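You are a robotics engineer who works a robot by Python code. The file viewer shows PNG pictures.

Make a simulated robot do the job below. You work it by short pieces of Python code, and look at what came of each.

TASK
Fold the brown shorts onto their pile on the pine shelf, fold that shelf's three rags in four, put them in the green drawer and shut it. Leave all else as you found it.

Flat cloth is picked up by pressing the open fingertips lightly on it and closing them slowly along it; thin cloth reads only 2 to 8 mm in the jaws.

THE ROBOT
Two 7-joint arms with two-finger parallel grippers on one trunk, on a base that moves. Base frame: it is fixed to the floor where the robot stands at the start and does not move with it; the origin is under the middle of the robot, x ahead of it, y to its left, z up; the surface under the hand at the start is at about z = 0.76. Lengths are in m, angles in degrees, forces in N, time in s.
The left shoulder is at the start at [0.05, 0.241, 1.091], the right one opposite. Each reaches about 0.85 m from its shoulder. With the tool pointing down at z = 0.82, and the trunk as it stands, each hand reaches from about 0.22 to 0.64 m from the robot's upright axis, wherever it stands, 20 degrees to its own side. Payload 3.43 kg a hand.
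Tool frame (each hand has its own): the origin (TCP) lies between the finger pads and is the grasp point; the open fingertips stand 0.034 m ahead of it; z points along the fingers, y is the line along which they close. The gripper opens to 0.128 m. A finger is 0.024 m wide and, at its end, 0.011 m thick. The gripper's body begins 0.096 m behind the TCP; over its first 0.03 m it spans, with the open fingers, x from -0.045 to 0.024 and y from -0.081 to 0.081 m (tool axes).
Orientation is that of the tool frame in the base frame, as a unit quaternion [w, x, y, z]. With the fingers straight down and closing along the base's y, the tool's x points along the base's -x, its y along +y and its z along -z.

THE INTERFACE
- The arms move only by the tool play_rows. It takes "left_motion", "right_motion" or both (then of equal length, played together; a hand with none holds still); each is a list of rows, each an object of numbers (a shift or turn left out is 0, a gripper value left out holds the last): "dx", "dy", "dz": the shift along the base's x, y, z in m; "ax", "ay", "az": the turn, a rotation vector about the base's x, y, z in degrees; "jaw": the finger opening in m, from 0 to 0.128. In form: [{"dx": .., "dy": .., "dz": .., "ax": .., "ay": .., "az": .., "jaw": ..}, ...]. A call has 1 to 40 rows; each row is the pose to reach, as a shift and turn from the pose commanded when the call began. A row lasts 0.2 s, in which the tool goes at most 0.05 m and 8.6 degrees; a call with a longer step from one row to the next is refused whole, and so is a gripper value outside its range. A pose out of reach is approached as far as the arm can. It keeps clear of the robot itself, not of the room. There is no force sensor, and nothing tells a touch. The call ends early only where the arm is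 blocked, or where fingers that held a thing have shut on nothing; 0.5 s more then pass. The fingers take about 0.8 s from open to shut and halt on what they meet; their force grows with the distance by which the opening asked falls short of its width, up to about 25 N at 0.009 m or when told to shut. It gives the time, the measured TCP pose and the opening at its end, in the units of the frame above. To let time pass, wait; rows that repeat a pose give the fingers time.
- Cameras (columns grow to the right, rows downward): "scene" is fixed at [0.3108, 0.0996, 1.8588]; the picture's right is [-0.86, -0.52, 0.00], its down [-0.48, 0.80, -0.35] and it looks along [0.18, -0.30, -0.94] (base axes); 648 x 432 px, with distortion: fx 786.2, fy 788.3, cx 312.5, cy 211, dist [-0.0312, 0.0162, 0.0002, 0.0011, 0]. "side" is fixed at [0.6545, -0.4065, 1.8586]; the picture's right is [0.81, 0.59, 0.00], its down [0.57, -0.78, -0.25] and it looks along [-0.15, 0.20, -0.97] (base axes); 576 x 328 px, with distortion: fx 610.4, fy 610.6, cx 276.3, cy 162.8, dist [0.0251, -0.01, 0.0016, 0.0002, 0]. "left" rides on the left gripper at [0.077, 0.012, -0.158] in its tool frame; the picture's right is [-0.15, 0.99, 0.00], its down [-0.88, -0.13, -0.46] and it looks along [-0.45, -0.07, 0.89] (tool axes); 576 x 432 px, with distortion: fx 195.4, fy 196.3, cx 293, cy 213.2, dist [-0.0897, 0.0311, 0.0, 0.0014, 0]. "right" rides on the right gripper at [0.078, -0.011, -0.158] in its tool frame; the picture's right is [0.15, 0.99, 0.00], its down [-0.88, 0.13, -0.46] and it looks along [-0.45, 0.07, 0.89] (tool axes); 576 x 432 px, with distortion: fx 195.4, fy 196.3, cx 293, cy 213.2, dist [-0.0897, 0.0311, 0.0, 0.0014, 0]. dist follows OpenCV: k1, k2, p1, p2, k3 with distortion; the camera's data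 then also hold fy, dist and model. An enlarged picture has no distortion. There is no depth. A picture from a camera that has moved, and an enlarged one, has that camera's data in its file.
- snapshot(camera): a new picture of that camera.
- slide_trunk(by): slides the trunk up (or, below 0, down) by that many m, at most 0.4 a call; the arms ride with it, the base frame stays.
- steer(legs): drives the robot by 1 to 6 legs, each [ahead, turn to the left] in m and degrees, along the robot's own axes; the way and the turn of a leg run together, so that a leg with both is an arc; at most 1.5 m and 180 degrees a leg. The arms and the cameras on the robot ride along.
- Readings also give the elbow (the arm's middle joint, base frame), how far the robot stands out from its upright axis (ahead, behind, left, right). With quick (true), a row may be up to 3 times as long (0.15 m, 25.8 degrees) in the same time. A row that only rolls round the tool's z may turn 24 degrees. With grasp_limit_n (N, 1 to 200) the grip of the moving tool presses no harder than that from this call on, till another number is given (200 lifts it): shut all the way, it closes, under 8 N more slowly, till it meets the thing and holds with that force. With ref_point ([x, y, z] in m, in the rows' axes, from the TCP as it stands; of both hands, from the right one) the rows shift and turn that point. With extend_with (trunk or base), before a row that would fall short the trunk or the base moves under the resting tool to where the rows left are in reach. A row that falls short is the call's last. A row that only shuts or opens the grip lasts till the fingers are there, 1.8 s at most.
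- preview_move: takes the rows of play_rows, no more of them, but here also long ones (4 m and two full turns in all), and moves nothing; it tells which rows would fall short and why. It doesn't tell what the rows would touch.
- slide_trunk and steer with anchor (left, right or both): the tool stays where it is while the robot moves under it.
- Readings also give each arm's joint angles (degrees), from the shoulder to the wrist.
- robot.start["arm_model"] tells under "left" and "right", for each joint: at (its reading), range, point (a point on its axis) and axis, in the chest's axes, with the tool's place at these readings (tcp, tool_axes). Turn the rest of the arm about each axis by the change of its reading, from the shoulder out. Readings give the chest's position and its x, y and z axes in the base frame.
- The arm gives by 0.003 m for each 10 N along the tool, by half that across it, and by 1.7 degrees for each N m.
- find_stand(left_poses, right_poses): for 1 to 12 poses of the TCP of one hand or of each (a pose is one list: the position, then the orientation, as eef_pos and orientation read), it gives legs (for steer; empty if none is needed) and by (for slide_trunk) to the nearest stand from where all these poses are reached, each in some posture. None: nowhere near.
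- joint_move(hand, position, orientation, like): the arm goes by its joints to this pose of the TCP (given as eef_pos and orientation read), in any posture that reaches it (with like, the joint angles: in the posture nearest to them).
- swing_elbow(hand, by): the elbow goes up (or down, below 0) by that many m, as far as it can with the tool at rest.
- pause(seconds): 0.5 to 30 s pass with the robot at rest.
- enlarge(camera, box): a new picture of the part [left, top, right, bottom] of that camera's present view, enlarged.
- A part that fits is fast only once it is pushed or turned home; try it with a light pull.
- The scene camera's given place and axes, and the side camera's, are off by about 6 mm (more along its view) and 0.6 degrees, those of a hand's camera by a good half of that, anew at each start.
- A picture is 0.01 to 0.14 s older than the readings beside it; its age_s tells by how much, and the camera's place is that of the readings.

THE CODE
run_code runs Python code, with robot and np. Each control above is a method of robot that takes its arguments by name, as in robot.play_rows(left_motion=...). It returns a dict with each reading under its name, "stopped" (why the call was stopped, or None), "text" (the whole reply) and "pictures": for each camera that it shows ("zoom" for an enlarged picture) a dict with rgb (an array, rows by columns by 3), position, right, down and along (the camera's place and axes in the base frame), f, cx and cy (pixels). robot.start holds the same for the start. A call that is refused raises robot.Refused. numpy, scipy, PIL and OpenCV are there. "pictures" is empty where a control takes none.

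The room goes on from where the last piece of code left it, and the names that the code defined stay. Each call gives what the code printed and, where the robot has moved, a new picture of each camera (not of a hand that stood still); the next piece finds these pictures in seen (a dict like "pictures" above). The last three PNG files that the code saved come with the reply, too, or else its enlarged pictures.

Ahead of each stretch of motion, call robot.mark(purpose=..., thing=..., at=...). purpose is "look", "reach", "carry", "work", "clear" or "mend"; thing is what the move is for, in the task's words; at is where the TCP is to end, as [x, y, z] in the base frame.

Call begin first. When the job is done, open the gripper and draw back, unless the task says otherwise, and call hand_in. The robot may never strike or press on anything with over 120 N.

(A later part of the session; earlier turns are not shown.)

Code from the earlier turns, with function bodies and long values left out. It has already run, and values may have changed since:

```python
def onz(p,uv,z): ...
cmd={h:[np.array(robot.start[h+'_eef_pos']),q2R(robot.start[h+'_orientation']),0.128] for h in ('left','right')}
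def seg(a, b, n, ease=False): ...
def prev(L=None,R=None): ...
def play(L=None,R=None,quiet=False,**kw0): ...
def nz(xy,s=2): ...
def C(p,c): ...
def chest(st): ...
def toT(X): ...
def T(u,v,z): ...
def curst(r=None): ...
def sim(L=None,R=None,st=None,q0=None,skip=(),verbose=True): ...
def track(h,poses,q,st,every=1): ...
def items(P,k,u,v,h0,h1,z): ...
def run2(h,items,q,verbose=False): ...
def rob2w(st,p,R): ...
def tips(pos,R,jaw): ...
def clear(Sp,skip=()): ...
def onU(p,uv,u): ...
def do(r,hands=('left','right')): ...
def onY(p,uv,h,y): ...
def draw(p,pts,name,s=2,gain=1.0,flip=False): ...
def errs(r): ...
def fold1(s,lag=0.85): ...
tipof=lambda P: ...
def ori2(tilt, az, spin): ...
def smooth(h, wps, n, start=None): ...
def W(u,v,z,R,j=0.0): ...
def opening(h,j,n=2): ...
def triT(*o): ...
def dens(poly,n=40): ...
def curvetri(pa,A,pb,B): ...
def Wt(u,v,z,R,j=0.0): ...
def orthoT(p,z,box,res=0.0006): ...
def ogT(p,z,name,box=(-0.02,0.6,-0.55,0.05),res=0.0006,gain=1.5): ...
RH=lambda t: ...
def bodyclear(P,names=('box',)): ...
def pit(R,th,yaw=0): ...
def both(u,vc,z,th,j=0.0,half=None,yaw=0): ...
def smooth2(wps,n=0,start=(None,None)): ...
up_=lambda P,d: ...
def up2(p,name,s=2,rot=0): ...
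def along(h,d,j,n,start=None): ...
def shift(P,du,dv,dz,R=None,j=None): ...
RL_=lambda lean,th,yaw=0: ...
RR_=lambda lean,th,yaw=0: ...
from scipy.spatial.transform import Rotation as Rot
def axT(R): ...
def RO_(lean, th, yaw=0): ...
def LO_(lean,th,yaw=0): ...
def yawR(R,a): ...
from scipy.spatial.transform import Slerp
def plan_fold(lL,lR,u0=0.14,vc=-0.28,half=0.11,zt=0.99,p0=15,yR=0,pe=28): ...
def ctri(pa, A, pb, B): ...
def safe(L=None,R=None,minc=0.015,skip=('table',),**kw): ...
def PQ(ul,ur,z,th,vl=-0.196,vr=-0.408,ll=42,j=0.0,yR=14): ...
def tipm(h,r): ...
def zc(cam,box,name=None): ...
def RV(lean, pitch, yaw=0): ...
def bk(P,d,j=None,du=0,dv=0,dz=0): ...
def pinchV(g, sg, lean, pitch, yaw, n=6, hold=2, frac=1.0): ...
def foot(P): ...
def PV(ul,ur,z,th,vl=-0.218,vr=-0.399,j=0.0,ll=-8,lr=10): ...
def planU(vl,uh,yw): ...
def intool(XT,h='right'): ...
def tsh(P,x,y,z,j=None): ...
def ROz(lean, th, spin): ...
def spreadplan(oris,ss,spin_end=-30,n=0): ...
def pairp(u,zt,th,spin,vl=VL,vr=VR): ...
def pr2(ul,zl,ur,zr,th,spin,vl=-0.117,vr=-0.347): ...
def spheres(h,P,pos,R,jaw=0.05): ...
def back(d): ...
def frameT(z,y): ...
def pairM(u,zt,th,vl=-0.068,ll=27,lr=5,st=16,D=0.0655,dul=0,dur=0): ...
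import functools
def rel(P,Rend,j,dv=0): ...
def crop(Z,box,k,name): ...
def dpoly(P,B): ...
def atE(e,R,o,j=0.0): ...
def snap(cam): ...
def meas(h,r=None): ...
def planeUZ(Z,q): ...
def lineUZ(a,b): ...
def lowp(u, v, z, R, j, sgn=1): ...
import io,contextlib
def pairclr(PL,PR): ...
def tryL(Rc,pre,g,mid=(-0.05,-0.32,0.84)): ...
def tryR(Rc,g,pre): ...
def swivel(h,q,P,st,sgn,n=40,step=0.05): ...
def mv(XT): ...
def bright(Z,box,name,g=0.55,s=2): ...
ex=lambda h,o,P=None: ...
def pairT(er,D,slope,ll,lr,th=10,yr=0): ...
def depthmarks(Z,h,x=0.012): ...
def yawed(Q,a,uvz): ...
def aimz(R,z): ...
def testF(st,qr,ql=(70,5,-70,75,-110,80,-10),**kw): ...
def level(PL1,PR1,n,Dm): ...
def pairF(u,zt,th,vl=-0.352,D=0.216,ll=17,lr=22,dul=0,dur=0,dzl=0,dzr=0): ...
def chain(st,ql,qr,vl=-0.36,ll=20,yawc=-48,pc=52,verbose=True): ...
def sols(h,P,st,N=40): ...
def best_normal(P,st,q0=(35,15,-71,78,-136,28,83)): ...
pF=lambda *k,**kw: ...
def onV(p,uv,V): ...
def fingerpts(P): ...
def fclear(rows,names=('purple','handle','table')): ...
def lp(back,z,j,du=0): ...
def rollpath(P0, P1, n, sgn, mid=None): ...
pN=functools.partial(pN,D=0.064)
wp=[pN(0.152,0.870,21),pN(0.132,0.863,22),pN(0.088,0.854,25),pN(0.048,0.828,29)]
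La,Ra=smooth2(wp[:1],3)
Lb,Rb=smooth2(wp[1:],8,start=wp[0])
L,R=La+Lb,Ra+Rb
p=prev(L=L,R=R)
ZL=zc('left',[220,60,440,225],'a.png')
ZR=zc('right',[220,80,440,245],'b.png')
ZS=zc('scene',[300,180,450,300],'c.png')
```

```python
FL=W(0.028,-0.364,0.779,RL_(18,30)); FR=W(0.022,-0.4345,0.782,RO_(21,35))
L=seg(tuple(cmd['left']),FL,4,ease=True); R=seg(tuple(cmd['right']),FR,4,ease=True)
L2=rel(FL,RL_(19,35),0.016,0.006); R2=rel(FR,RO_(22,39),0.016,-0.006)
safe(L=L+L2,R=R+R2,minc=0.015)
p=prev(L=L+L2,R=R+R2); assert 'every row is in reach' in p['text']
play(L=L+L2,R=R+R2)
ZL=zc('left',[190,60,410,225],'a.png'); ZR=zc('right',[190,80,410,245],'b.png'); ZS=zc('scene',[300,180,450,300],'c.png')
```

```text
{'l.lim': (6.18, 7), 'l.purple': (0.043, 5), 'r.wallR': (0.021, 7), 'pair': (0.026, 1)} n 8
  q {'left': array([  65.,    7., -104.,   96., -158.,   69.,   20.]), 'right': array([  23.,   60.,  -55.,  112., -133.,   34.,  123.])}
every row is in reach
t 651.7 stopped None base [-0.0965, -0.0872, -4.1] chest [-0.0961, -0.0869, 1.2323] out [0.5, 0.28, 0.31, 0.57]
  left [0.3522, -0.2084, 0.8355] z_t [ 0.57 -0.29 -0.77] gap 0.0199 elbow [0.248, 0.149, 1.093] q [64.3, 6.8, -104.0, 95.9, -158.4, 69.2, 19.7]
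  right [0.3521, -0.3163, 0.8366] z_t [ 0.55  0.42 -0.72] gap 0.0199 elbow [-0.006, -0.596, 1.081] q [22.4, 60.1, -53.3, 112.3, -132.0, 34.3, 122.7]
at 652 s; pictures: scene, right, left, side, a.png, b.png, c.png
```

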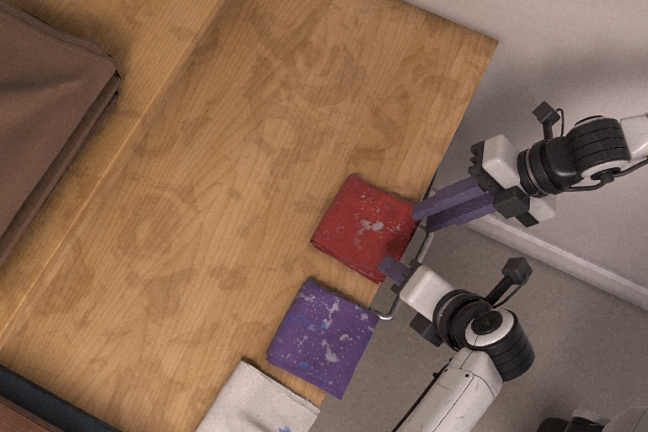

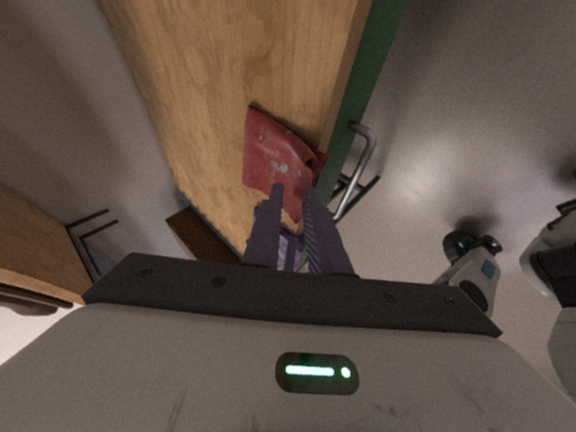

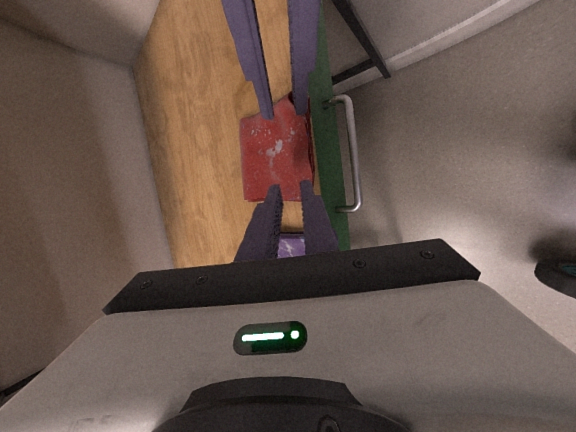

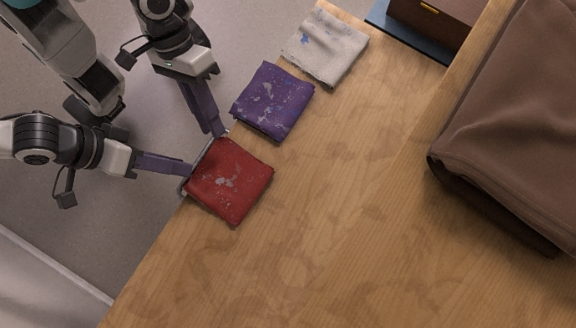

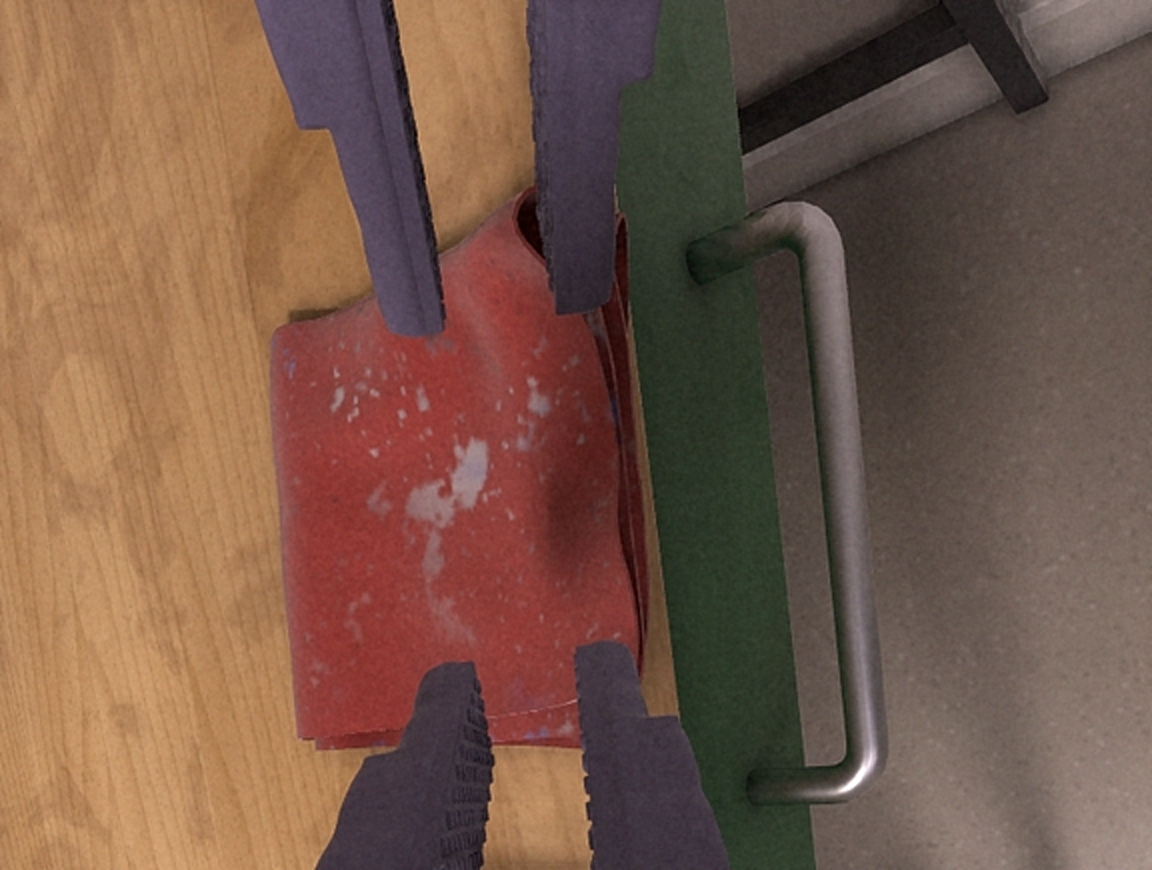

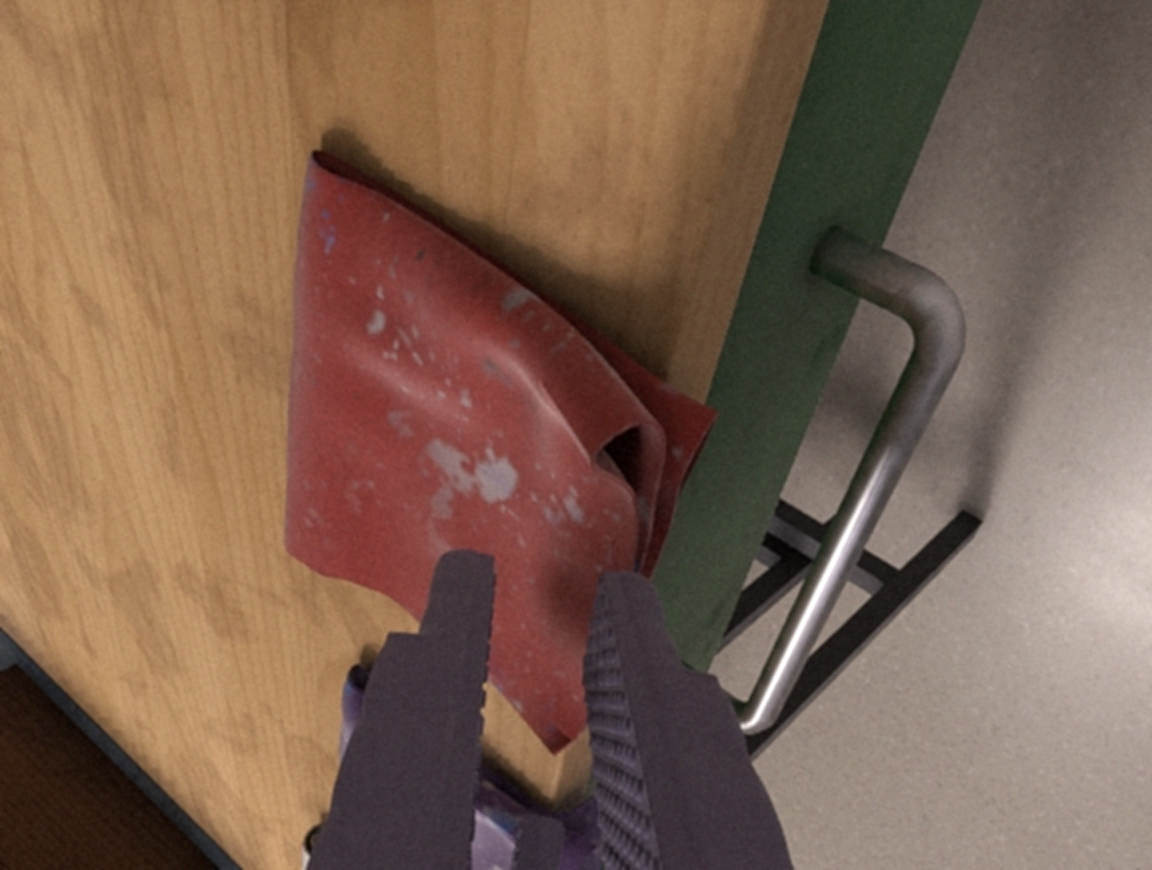

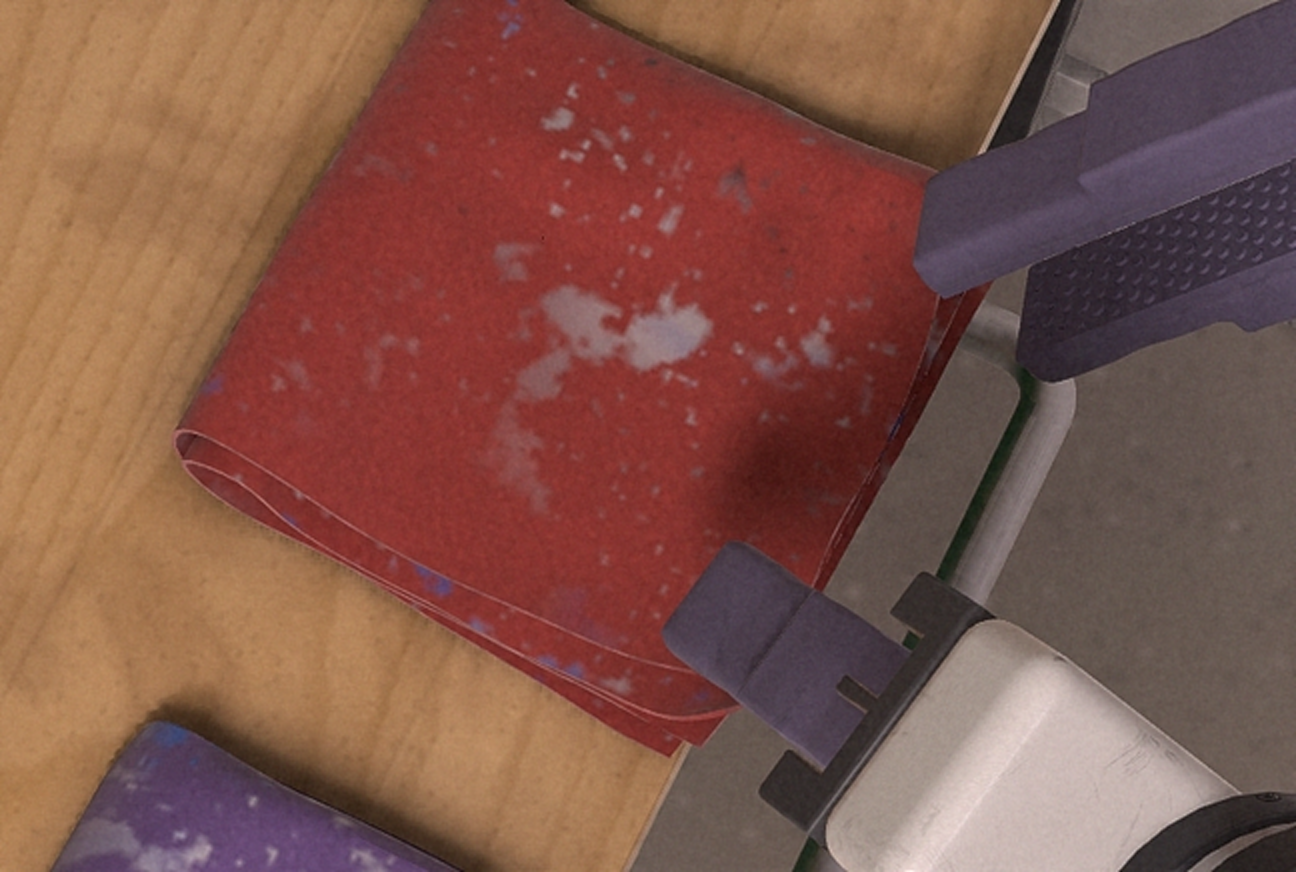

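```python
print(ctri(ZL,[(828,300),(843,450),(858,620),(865,720)],ZR,[(940,345),(900,440),(860,520),(820,600),(775,700)]))
print('post base R',triT((ZL,nz((697,262))),(ZR,nz((822,252)))))
ZS=zc('scene',[360,200,460,330],'a.png')
```

```text
(828, 300) [-0.037 -0.455  0.701] 0.0
(843, 450) [-0.036 -0.416  0.697] 0.0
(858, 620) [-0.038 -0.368  0.704] 0.0
(865, 720) [-0.034 -0.339  0.691] 0.0012
[(array([-0.0372, -0.4546,  0.7008]), array([0., 0.])), (array([-0.0361, -0.4158,  0.6969]), array([0., 0.])), (array([-0.0383, -0.3685,  0.7038]), array([0., 0.])), (array([-0.0341, -0.3393,  0.6908]), array([0.0012, 0.0012]))]
post base R (array([ 0.0042, -0.4812,  0.6919]), array([0.0002, 0.0002]))
at 652 s; pictures: a.png
```

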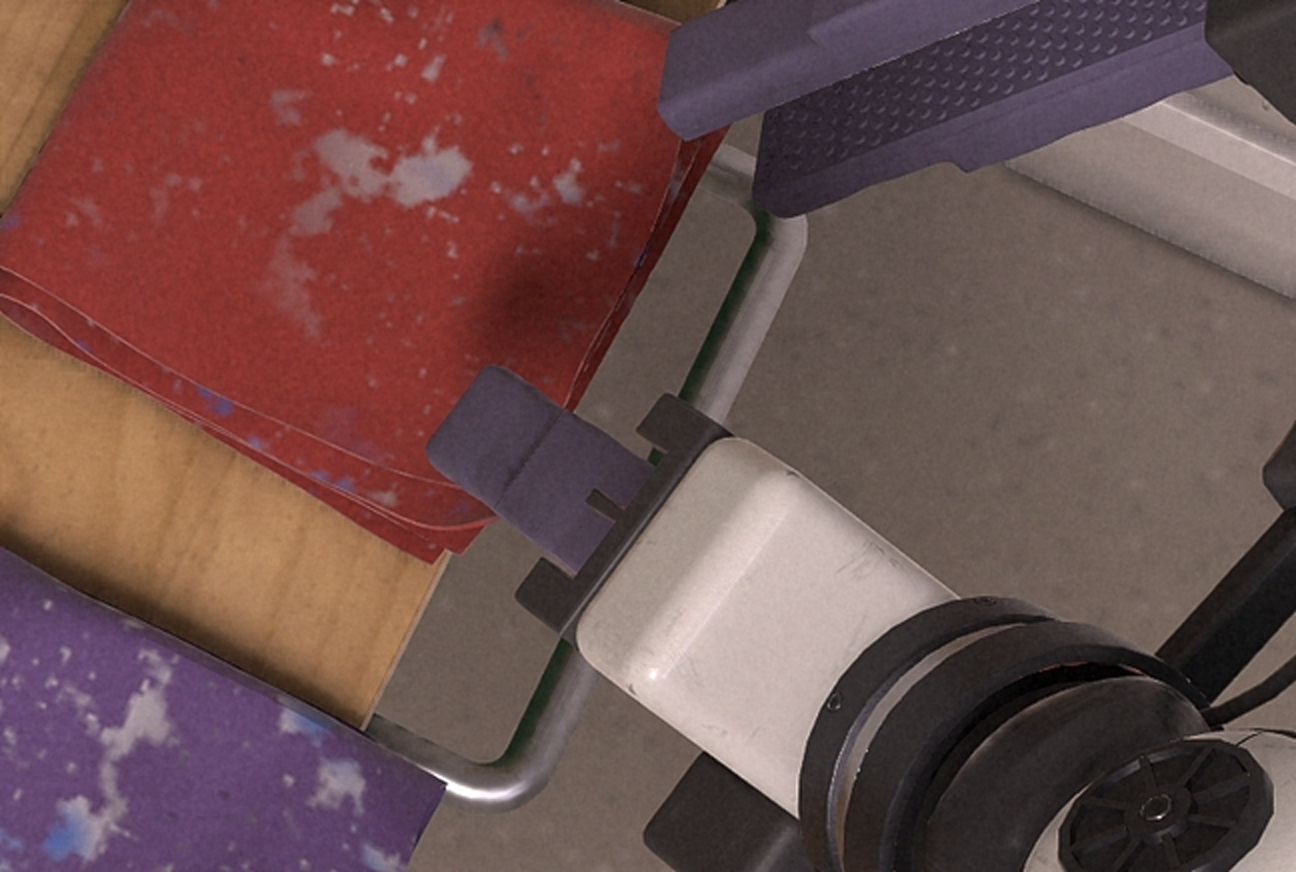

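```python
print([toT(onz(ZL,nz(p),0.692)).round(4) for p in [(828,300),(843,450),(858,620)]],[toT(onz(ZR,nz(p),0.692)).round(4) for p in [(900,440),(860,520),(820,600)]],[toT(onz(ZS,nz(p),0.692)).round(4) for p in [(730,350),(555,710)]])
cur=curst(); cb=toT(np.array([cur[0],cur[1],0])); print(cb)
def stB(back,dh=0):
    h=np.radians(cur[2]+dh/2); return (cur[0]-back*np.cos(h),cur[1]-back*np.sin(h),cur[2]+dh,cur[3])
def ride(P,st0,st1):
    c0,R0=chest(st0); c1,R1=chest(st1); M=R1@R0.T
    return (c1+M@(P[0]-c0),Rot.from_matrix(M)*P[1],P[2])
def hnd(u,pitch,j,lean=10,v=-0.40,deep=0.015):
    R=RO_(lean,pitch); return (T(u,v,0.692)+R.apply([0,0,deep-0.034]),R,j)
for back,dh in ((0.06,0),(0.10,0),(0.10,6)):
    st=stB(back,dh); print('---',back,dh,toT(np.array([st[0],st[1],0])).round(3))
    l0,r0=ride(tuple(cmd['left']),cur,st),ride(tuple(cmd['right']),cur,st)
    G=hnd(-0.033,25,0.024); pre=hnd(-0.033,25,0.024,deep=-0.035)
    R=smooth('right',[pre,G],0,start=r0); R+=seg(G,hnd(-0.253,15,0.0),12)
    L=smooth('left',[W(-0.06,-0.22,0.92,LO_(0,45,-60),0.08)],len(R),start=l0)
    q,d=sim(L=L,R=R,st=st); print('  r.self',d['r.self'],'wall',d['r.wallR'])
    for nm,P in [('clampRed',lowp(-0.012,-0.375,0.714,LO_(0,52,-70),0.1)),('hang',W(-0.10,-0.50,0.86,LO_(0,40,-60))),('layRed',W(-0.15,-0.47,0.68,LO_(0,40,-60))),('layWhite',W(-0.15,-0.18,0.68,LO_(0,35,-60))),('pressWhite',W(0.06,-0.087,0.764,RV(0,6,0),0.048))]:
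        with contextlib.redirect_stdout(io.StringIO()):
            qq,d=sim(L=seg(L[-1],P,12),R=[W(-0.1,-0.62,1.0,RO_(10,20))]*12,st=st,q0=q)
        print('  ',nm,d['l.err'],d['l.lim'],d['l.self'],np.degrees(qq['left']).round(0))
```

```text
[array([-0.034 , -0.4574,  0.692 ]), array([-0.0343, -0.4167,  0.692 ]), array([-0.034 , -0.3686,  0.692 ])] [array([-0.0352, -0.4467,  0.692 ]), array([-0.0349, -0.4194,  0.692 ]), array([-0.0346, -0.3873,  0.692 ])] [array([-0.0337, -0.4365,  0.692 ]), array([-0.033 , -0.3416,  0.692 ])]
[-0.4617 -0.1908  0.    ]
--- 0.06 0 [-0.521 -0.182  0.   ]
{'l.lim': (7.226, 0), 'r.lim': (8.968, 16), 'r.table': (0.031, 4), 'r.wallR': (0.048, 0), 'r.handle': (-0.012, 4), 'pair': (0.026, 4)} n 17
  q {'left': array([  34.,   41.,  -52.,  124., -135.,   63.,  103.]), 'right': array([   9.,   52.,  -62.,  117., -155.,   58.,  144.])}
  r.self (0.073, 16) wall (0.048, 0)
   clampRed (-0.0, 11) (23.826, 0) (0.096, 11) [  39.    7.  -68.   63. -122.   27.   67.]
   hang (-0.0, 11) (5.171, 11) (0.059, 11) [  42.  -11.  -69.   78. -159.   66.  113.]
   layRed (-0.003, 8) (1.762, 10) (0.083, 5) [  56.  -13. -121.   62. -161.   34.  165.]
   layWhite (-0.0, 11) (6.516, 11) (0.09, 11) [  12.   38.  -63.  105. -157.   42.  101.]
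   pressWhite (-0.0, 11) (23.83, 0) (0.173, 0) [  57.   25.  -70.   68. -124.   79.   50.]
--- 0.1 0 [-0.561 -0.176  0.   ]
{'l.lim': (7.433, 0), 'r.table': (0.031, 4), 'r.handle': (-0.012, 4), 'pair': (0.027, 4)} n 17
  q {'left': array([  38.,   38.,  -51.,  115., -131.,   61.,   98.]), 'right': array([  15.,   49.,  -62.,  112., -149.,   58.,  140.])}
  r.self (0.106, 16) wall (0.058, 0)
   clampRed (-0.0, 11) (24.295, 11) (0.09, 11) [  43.    1.  -63.   49. -109.   28.   50.]
   hang (-0.0, 11) (10.175, 11) (0.073, 11) [  47.  -13.  -67.   69. -154.   61.  109.]
   layRed (-0.0, 11) (2.214, 9) (0.043, 11) [  39.  -10.  -89.   53. -161.   35.  125.]
   layWhite (-0.0, 11) (13.556, 11) (0.121, 11) [  17.   36.  -62.   99. -150.   42.   95.]
   pressWhite (-0.0, 11) (32.378, 0) (0.181, 11) [  61.   18.  -71.   53. -122.   76.   42.]
--- 0.1 6 [-0.561 -0.181  0.   ]
{'l.lim': (7.969, 0), 'r.table': (0.031, 4), 'r.handle': (-0.012, 4)} n 17
  q {'left': array([  41.,   30.,  -53.,  110., -129.,   63.,   92.]), 'right': array([   9.,   54.,  -59.,  115., -152.,   56.,  147.])}
  r.self (0.098, 16) wall (0.052, 0)
   clampRed (-0.0, 11) (14.453, 11) (0.072, 11) [  44.   -9.  -60.   38. -103.   31.   36.]
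   hang (-0.0, 11) (4.286, 11) (0.066, 11) [  47.  -19.  -68.   63. -152.   59.  104.]
   layRed (-0.0, 11) (2.371, 11) (0.009, 11) [  32.  -17.  -76.   47. -162.   34.  105.]
   layWhite (-0.0, 11) (18.103, 11) (0.118, 11) [  21.   31.  -64.   95. -146.   43.   88.]
   pressWhite (-0.0, 11) (29.601, 11) (0.157, 11) [  63.    7.  -72.   40. -122.   74.   35.]
at 652 s; pictures: none, as the robot has not moved
```

```python
G=hnd(-0.034,25,0.024)
robot.mark(purpose='reach',thing='green drawer',at=G[0].tolist())
do(robot.steer(legs=[[-0.08,0]]))
print(toT(np.array([*curst()[:2],0])),curst())
pre=hnd(-0.034,25,0.024,deep=-0.03)
R=smooth('right',[pre],5)+seg(pre,G,3,ease=True)
L=smooth('left',[W(-0.075,-0.27,0.88,RL_(14,38,22),0.05)],len(R))
print(len(L),len(R))
safe(L=L,R=R,minc=0.02,skip=('table','handle'))
print(fclear(R,('table',)))
p=prev(L=L,R=R); assert 'every row is in reach' in p['text']
play(L=L,R=R); print(meas('right'))
ZR=zc('right',[210,120,380,248],'b.png'); ZS=zc('scene',[360,200,460,330],'a.png')
```

```text
t 653.0 stopped None base [-0.1748, -0.081, -3.8] chest [-0.1762, -0.0813, 1.2323] out [0.5, 0.28, 0.31, 0.57]
  left [0.2718, -0.2034, 0.8361] z_t [ 0.57 -0.29 -0.77] gap 0.0199 elbow [0.169, 0.154, 1.093] q [64.3, 6.8, -103.9, 95.9, -158.3, 69.2, 19.7]
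  right [0.272, -0.3107, 0.8372] z_t [ 0.55  0.42 -0.72] gap 0.0199 elbow [-0.086, -0.591, 1.082] q [22.5, 60.2, -53.3, 112.4, -131.8, 34.4, 122.5]
[-0.5412 -0.1792  0.    ] (-0.1762, -0.0813, -3.8, 1.2323)
8 8
{'l.lim': (6.082, 0), 'r.table': (0.032, 7), 'r.wallR': (0.046, 0), 'r.handle': (-0.012, 7), 'pair': (0.039, 0)} n 8
  q {'left': array([  67.,    5.,  -96.,  103., -153.,   99.,   33.]), 'right': array([  33.,   30.,  -60.,   79., -141.,   50.,  123.])}
{'table': (0.006, 7)}
every row is in reach
t 655.7 stopped None base [-0.1752, -0.081, -3.8] chest [-0.1762, -0.0813, 1.2323] out [0.56, 0.28, 0.3, 0.46]
  left [0.2741, -0.1395, 0.9077] z_t [ 0.64  0.05 -0.77] gap 0.0497 elbow [0.188, 0.137, 1.147] q [74.8, 4.0, -103.2, 103.1, -145.3, 95.3, 39.7]
  right [0.3383, -0.2674, 0.7113] z_t [ 0.4   0.21 -0.89] gap 0.0231 elbow [0.004, -0.478, 1.005] q [32.5, 30.5, -59.7, 79.2, -141.3, 50.0, 123.0]
[-0.0001 -0.0001  0.0023]
at 656 s; pictures: scene, right, left, side, b.png, a.png
```

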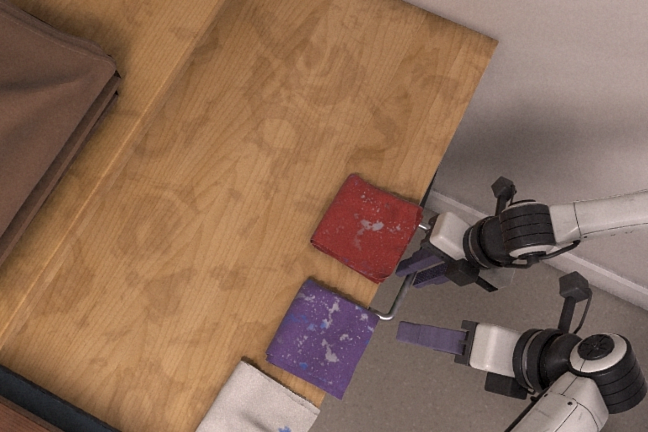

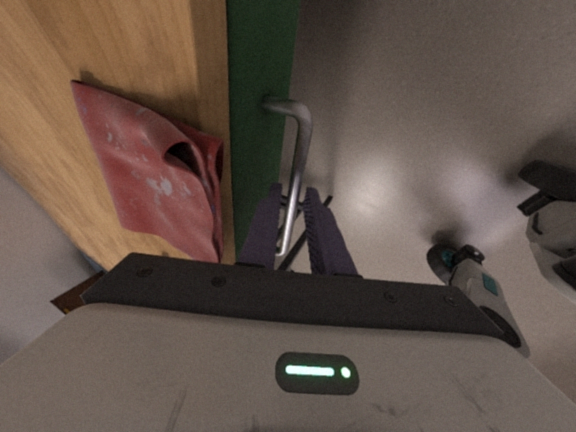

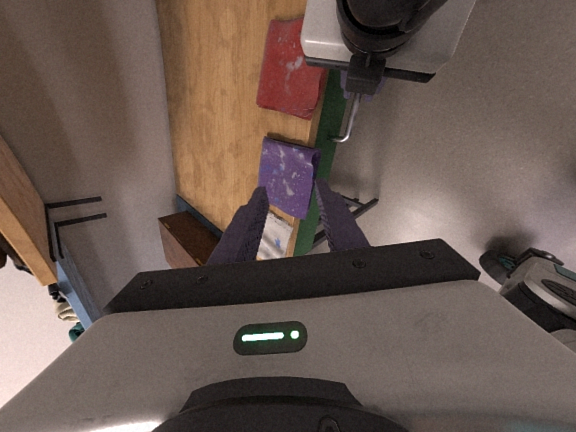

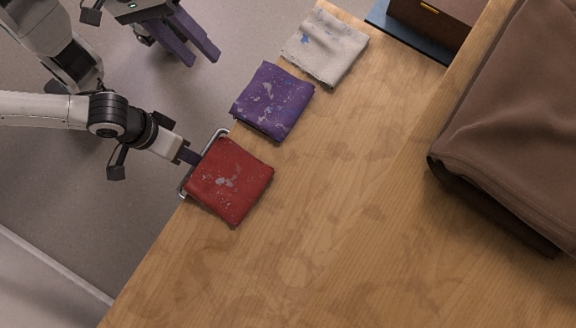

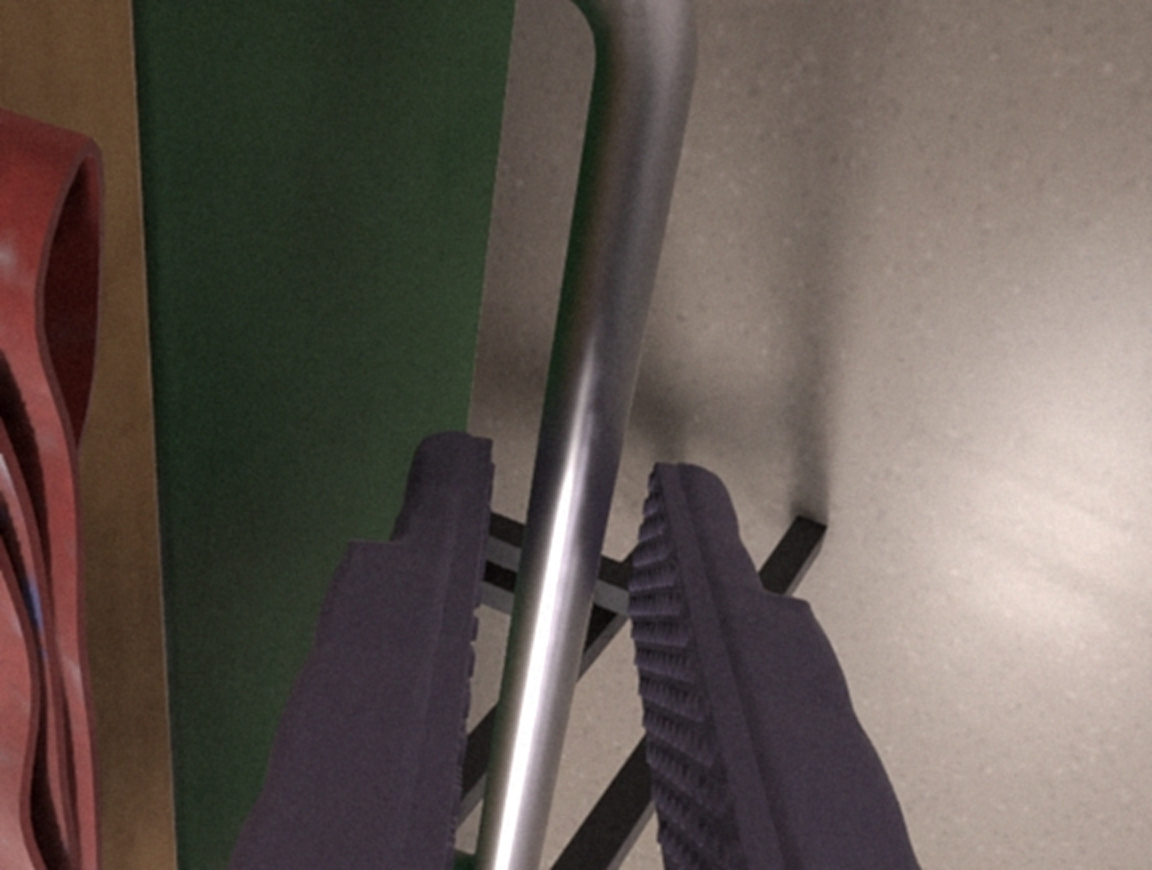

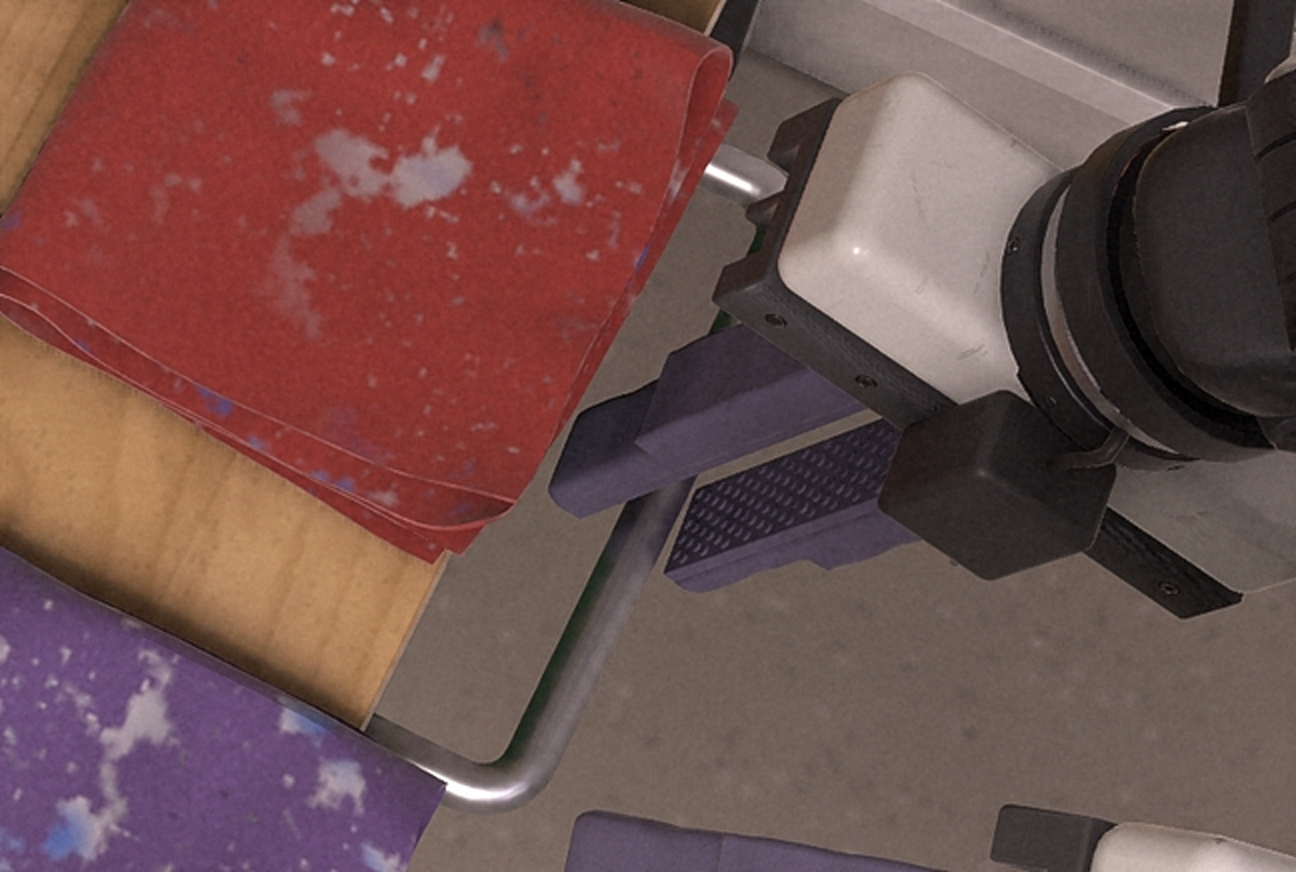

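```python
robot.mark(purpose='work',thing='green drawer',at=hnd(-0.254,25,0)[0].tolist())
R=[hnd(-0.034,25,0.014,deep=0.018),hnd(-0.034,25,0.0,deep=0.018),hnd(-0.034,25,0.0,deep=0.018)]+[hnd(-0.034-d,25,0.0,deep=0.018) for d in (0.003,0.007,0.012)]
play(R=R); print(meas('right'))
ZR=zc('right',[190,60,400,218],'b.png')
```

```text
t 657.6 stopped None base [-0.1751, -0.081, -3.8] chest [-0.1749, -0.0812, 1.2323] out [0.56, 0.28, 0.3, 0.46]
  left [0.2748, -0.1394, 0.9074] z_t [ 0.64  0.05 -0.77] gap 0.0497 elbow [0.189, 0.137, 1.1469] q [74.8, 4.0, -103.2, 103.2, -145.3, 95.3, 39.7]
  right [0.3351, -0.2671, 0.7095] z_t [ 0.41  0.2  -0.89] gap 0.0119 elbow [-0.001, -0.48, 1.003] q [31.6, 30.9, -59.6, 80.3, -142.8, 49.5, 123.6]
[0.0074 0.0005 0.0032]
at 658 s; pictures: scene, right, side, b.png
```

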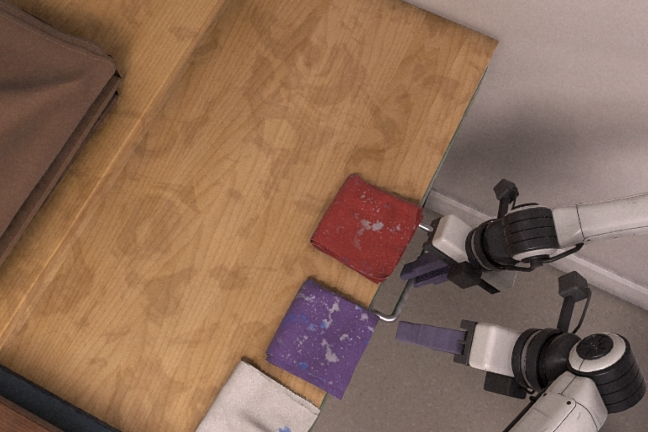

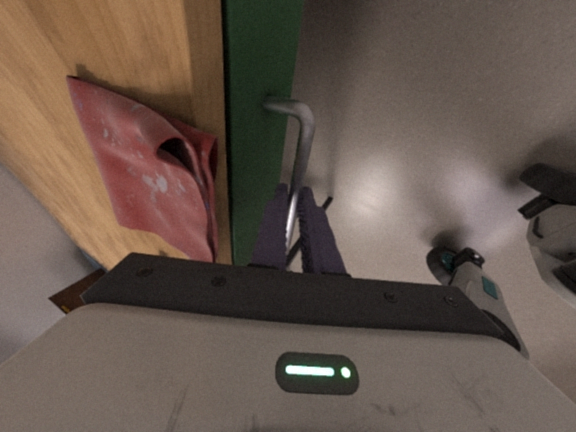

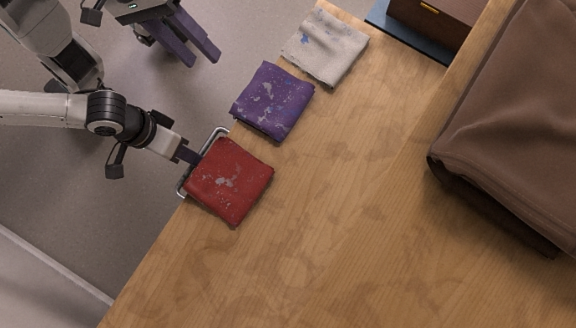

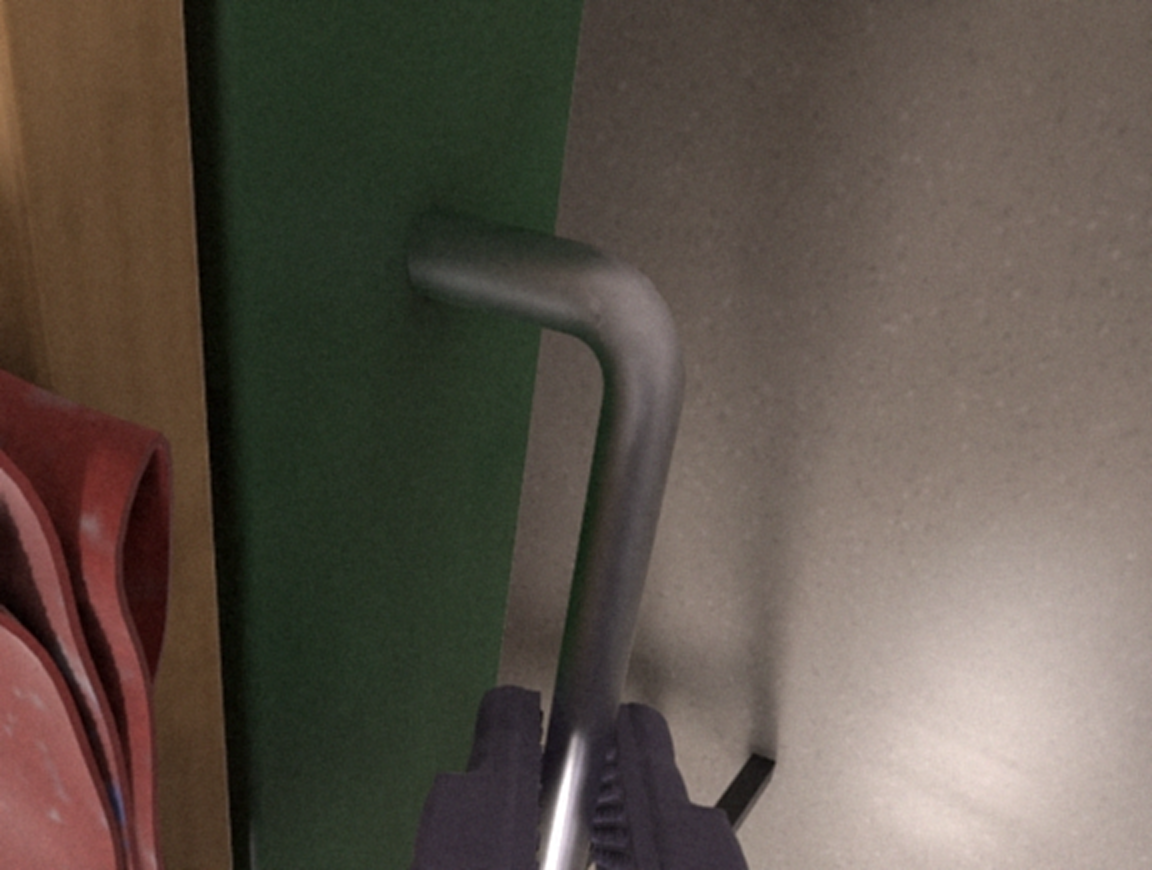

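```python
us=[0.018,0.026,0.036,0.048,0.062,0.078]
R=[hnd(-0.034-d,25,0.0,deep=0.018) for d in us]
safe(R=R,minc=0.02,skip=('table','handle'))
play(R=R); print(meas('right'))
```

```text
{'r.handle': (-0.008, 0)} n 6
  q {'left': array([  75.,    4., -103.,  103., -145.,   95.,   40.]), 'right': array([  22.,   39.,  -59.,   95., -150.,   51.,  132.])}
t 659.2 stopped None base [-0.1752, -0.081, -3.8] chest [-0.1756, -0.0812, 1.2323] out [0.5, 0.28, 0.3, 0.49]
  left [0.2743, -0.1395, 0.9075] z_t [ 0.64  0.05 -0.77] gap 0.0497 elbow [0.188, 0.137, 1.147] q [74.8, 4.0, -103.2, 103.1, -145.3, 95.3, 39.7]
  right [0.2664, -0.2722, 0.7097] z_t [ 0.41  0.2  -0.89] gap 0.0119 elbow [-0.046, -0.512, 1.004] q [23.3, 38.6, -59.7, 95.0, -150.4, 50.9, 132.5]
[0.0045 0.0003 0.0034]
at 659 s; pictures: scene, right, side
```

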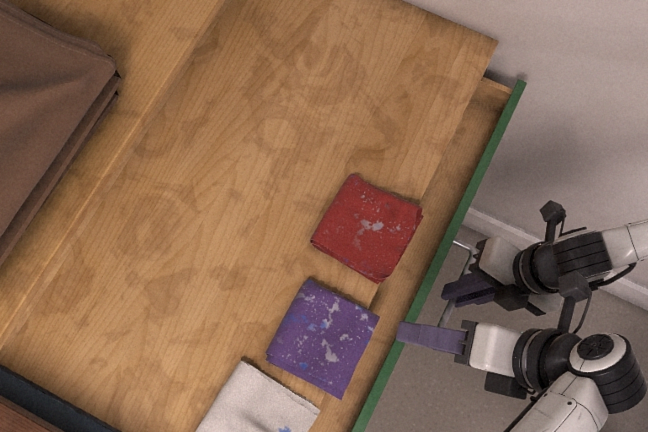

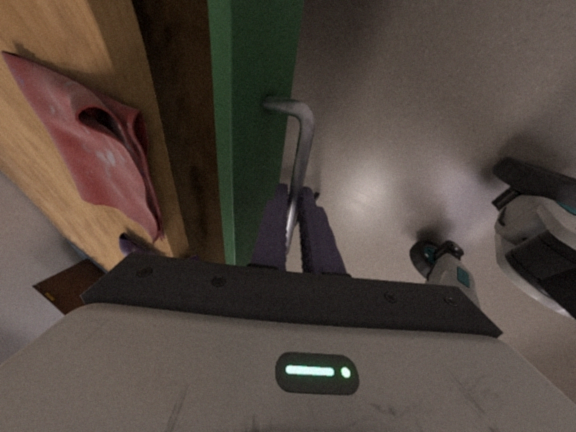

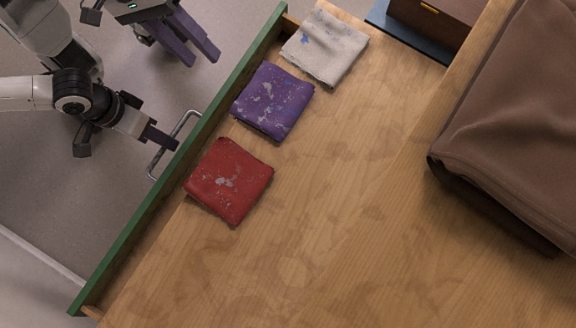

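```python
n=9
R=[]
for i in range(1,n+1):
    s=i/n; e=0.7*s+0.3*(3*s*s-2*s**3)
    R.append(hnd(-0.112-0.147*e,25-11*e,0.0,deep=0.018))
P=tuple(cmd['left']); Lt=W(-0.06,-0.27,0.87,LO_(0,50,-70),0.07); sl=Slerp([0,1],Rot.concatenate([P[1],Lt[1]]))
Lm=W(-0.06,-0.25,0.88,sl(0.6),0.06)
L=seg(P,Lm,n)
print(np.degrees((Lm[1]*P[1].inv()).magnitude())/n)
safe(L=L,R=R,minc=0.02,skip=('table','handle'))
p=prev(L=L,R=R); assert 'every row is in reach' in p['text']
play(L=L,R=R); print(meas('right'))
```

```text
7.800507861287634
{} n 9
  q {'left': array([  58.,   30.,  -75.,  108., -130.,   70.,   65.]), 'right': array([  11.,   51.,  -61.,  114., -152.,   58.,  142.])}
every row is in reach
t 661.6 stopped None base [-0.1752, -0.081, -3.8] chest [-0.1757, -0.0812, 1.2324] out [0.51, 0.28, 0.44, 0.54]
  left [0.2994, -0.103, 0.9117] z_t [ 0.31 -0.39 -0.87] gap 0.0588 elbow [0.139, 0.276, 1.09] q [58.1, 29.7, -74.4, 107.9, -129.9, 69.8, 64.4]
  right [0.124, -0.2828, 0.7123] z_t [ 0.24  0.19 -0.95] gap 0.0119 elbow [-0.106, -0.557, 1.029] q [12.1, 50.6, -61.6, 114.8, -151.8, 58.3, 141.8]
[0.0059 0.0005 0.005 ]
at 662 s; pictures: scene, right, left, side
```

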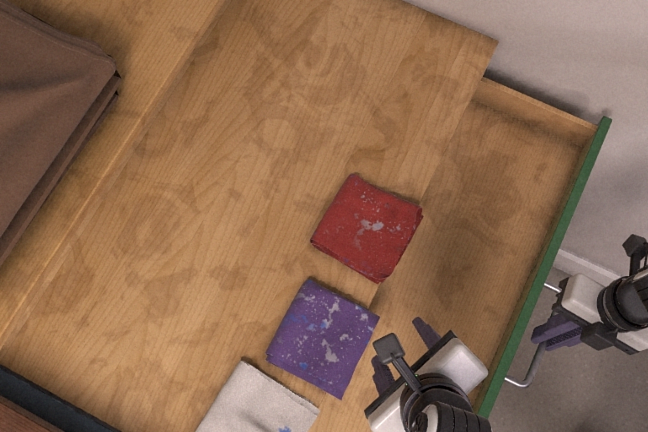

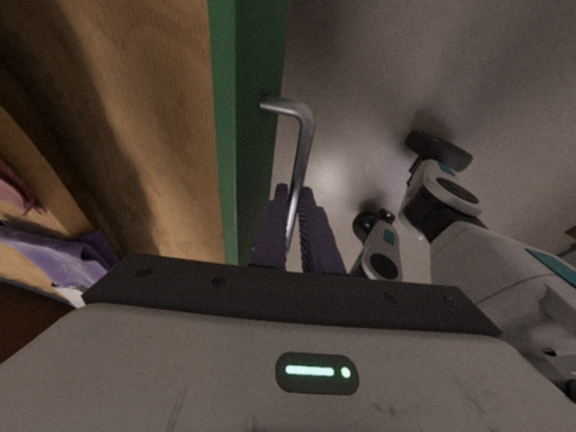

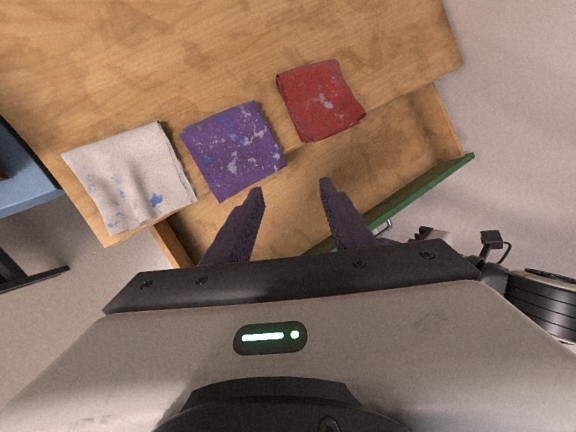

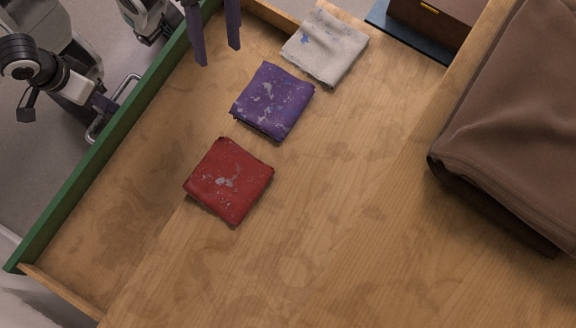

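```python
ZS=zc('scene',[470,60,640,173],'a.png'); ZD=zc('side',[0,220,190,328],'b.png'); ZL=zc('left',[380,60,520,165],'c.png')
```

```text
at 662 s; pictures: a.png, b.png, c.png
```

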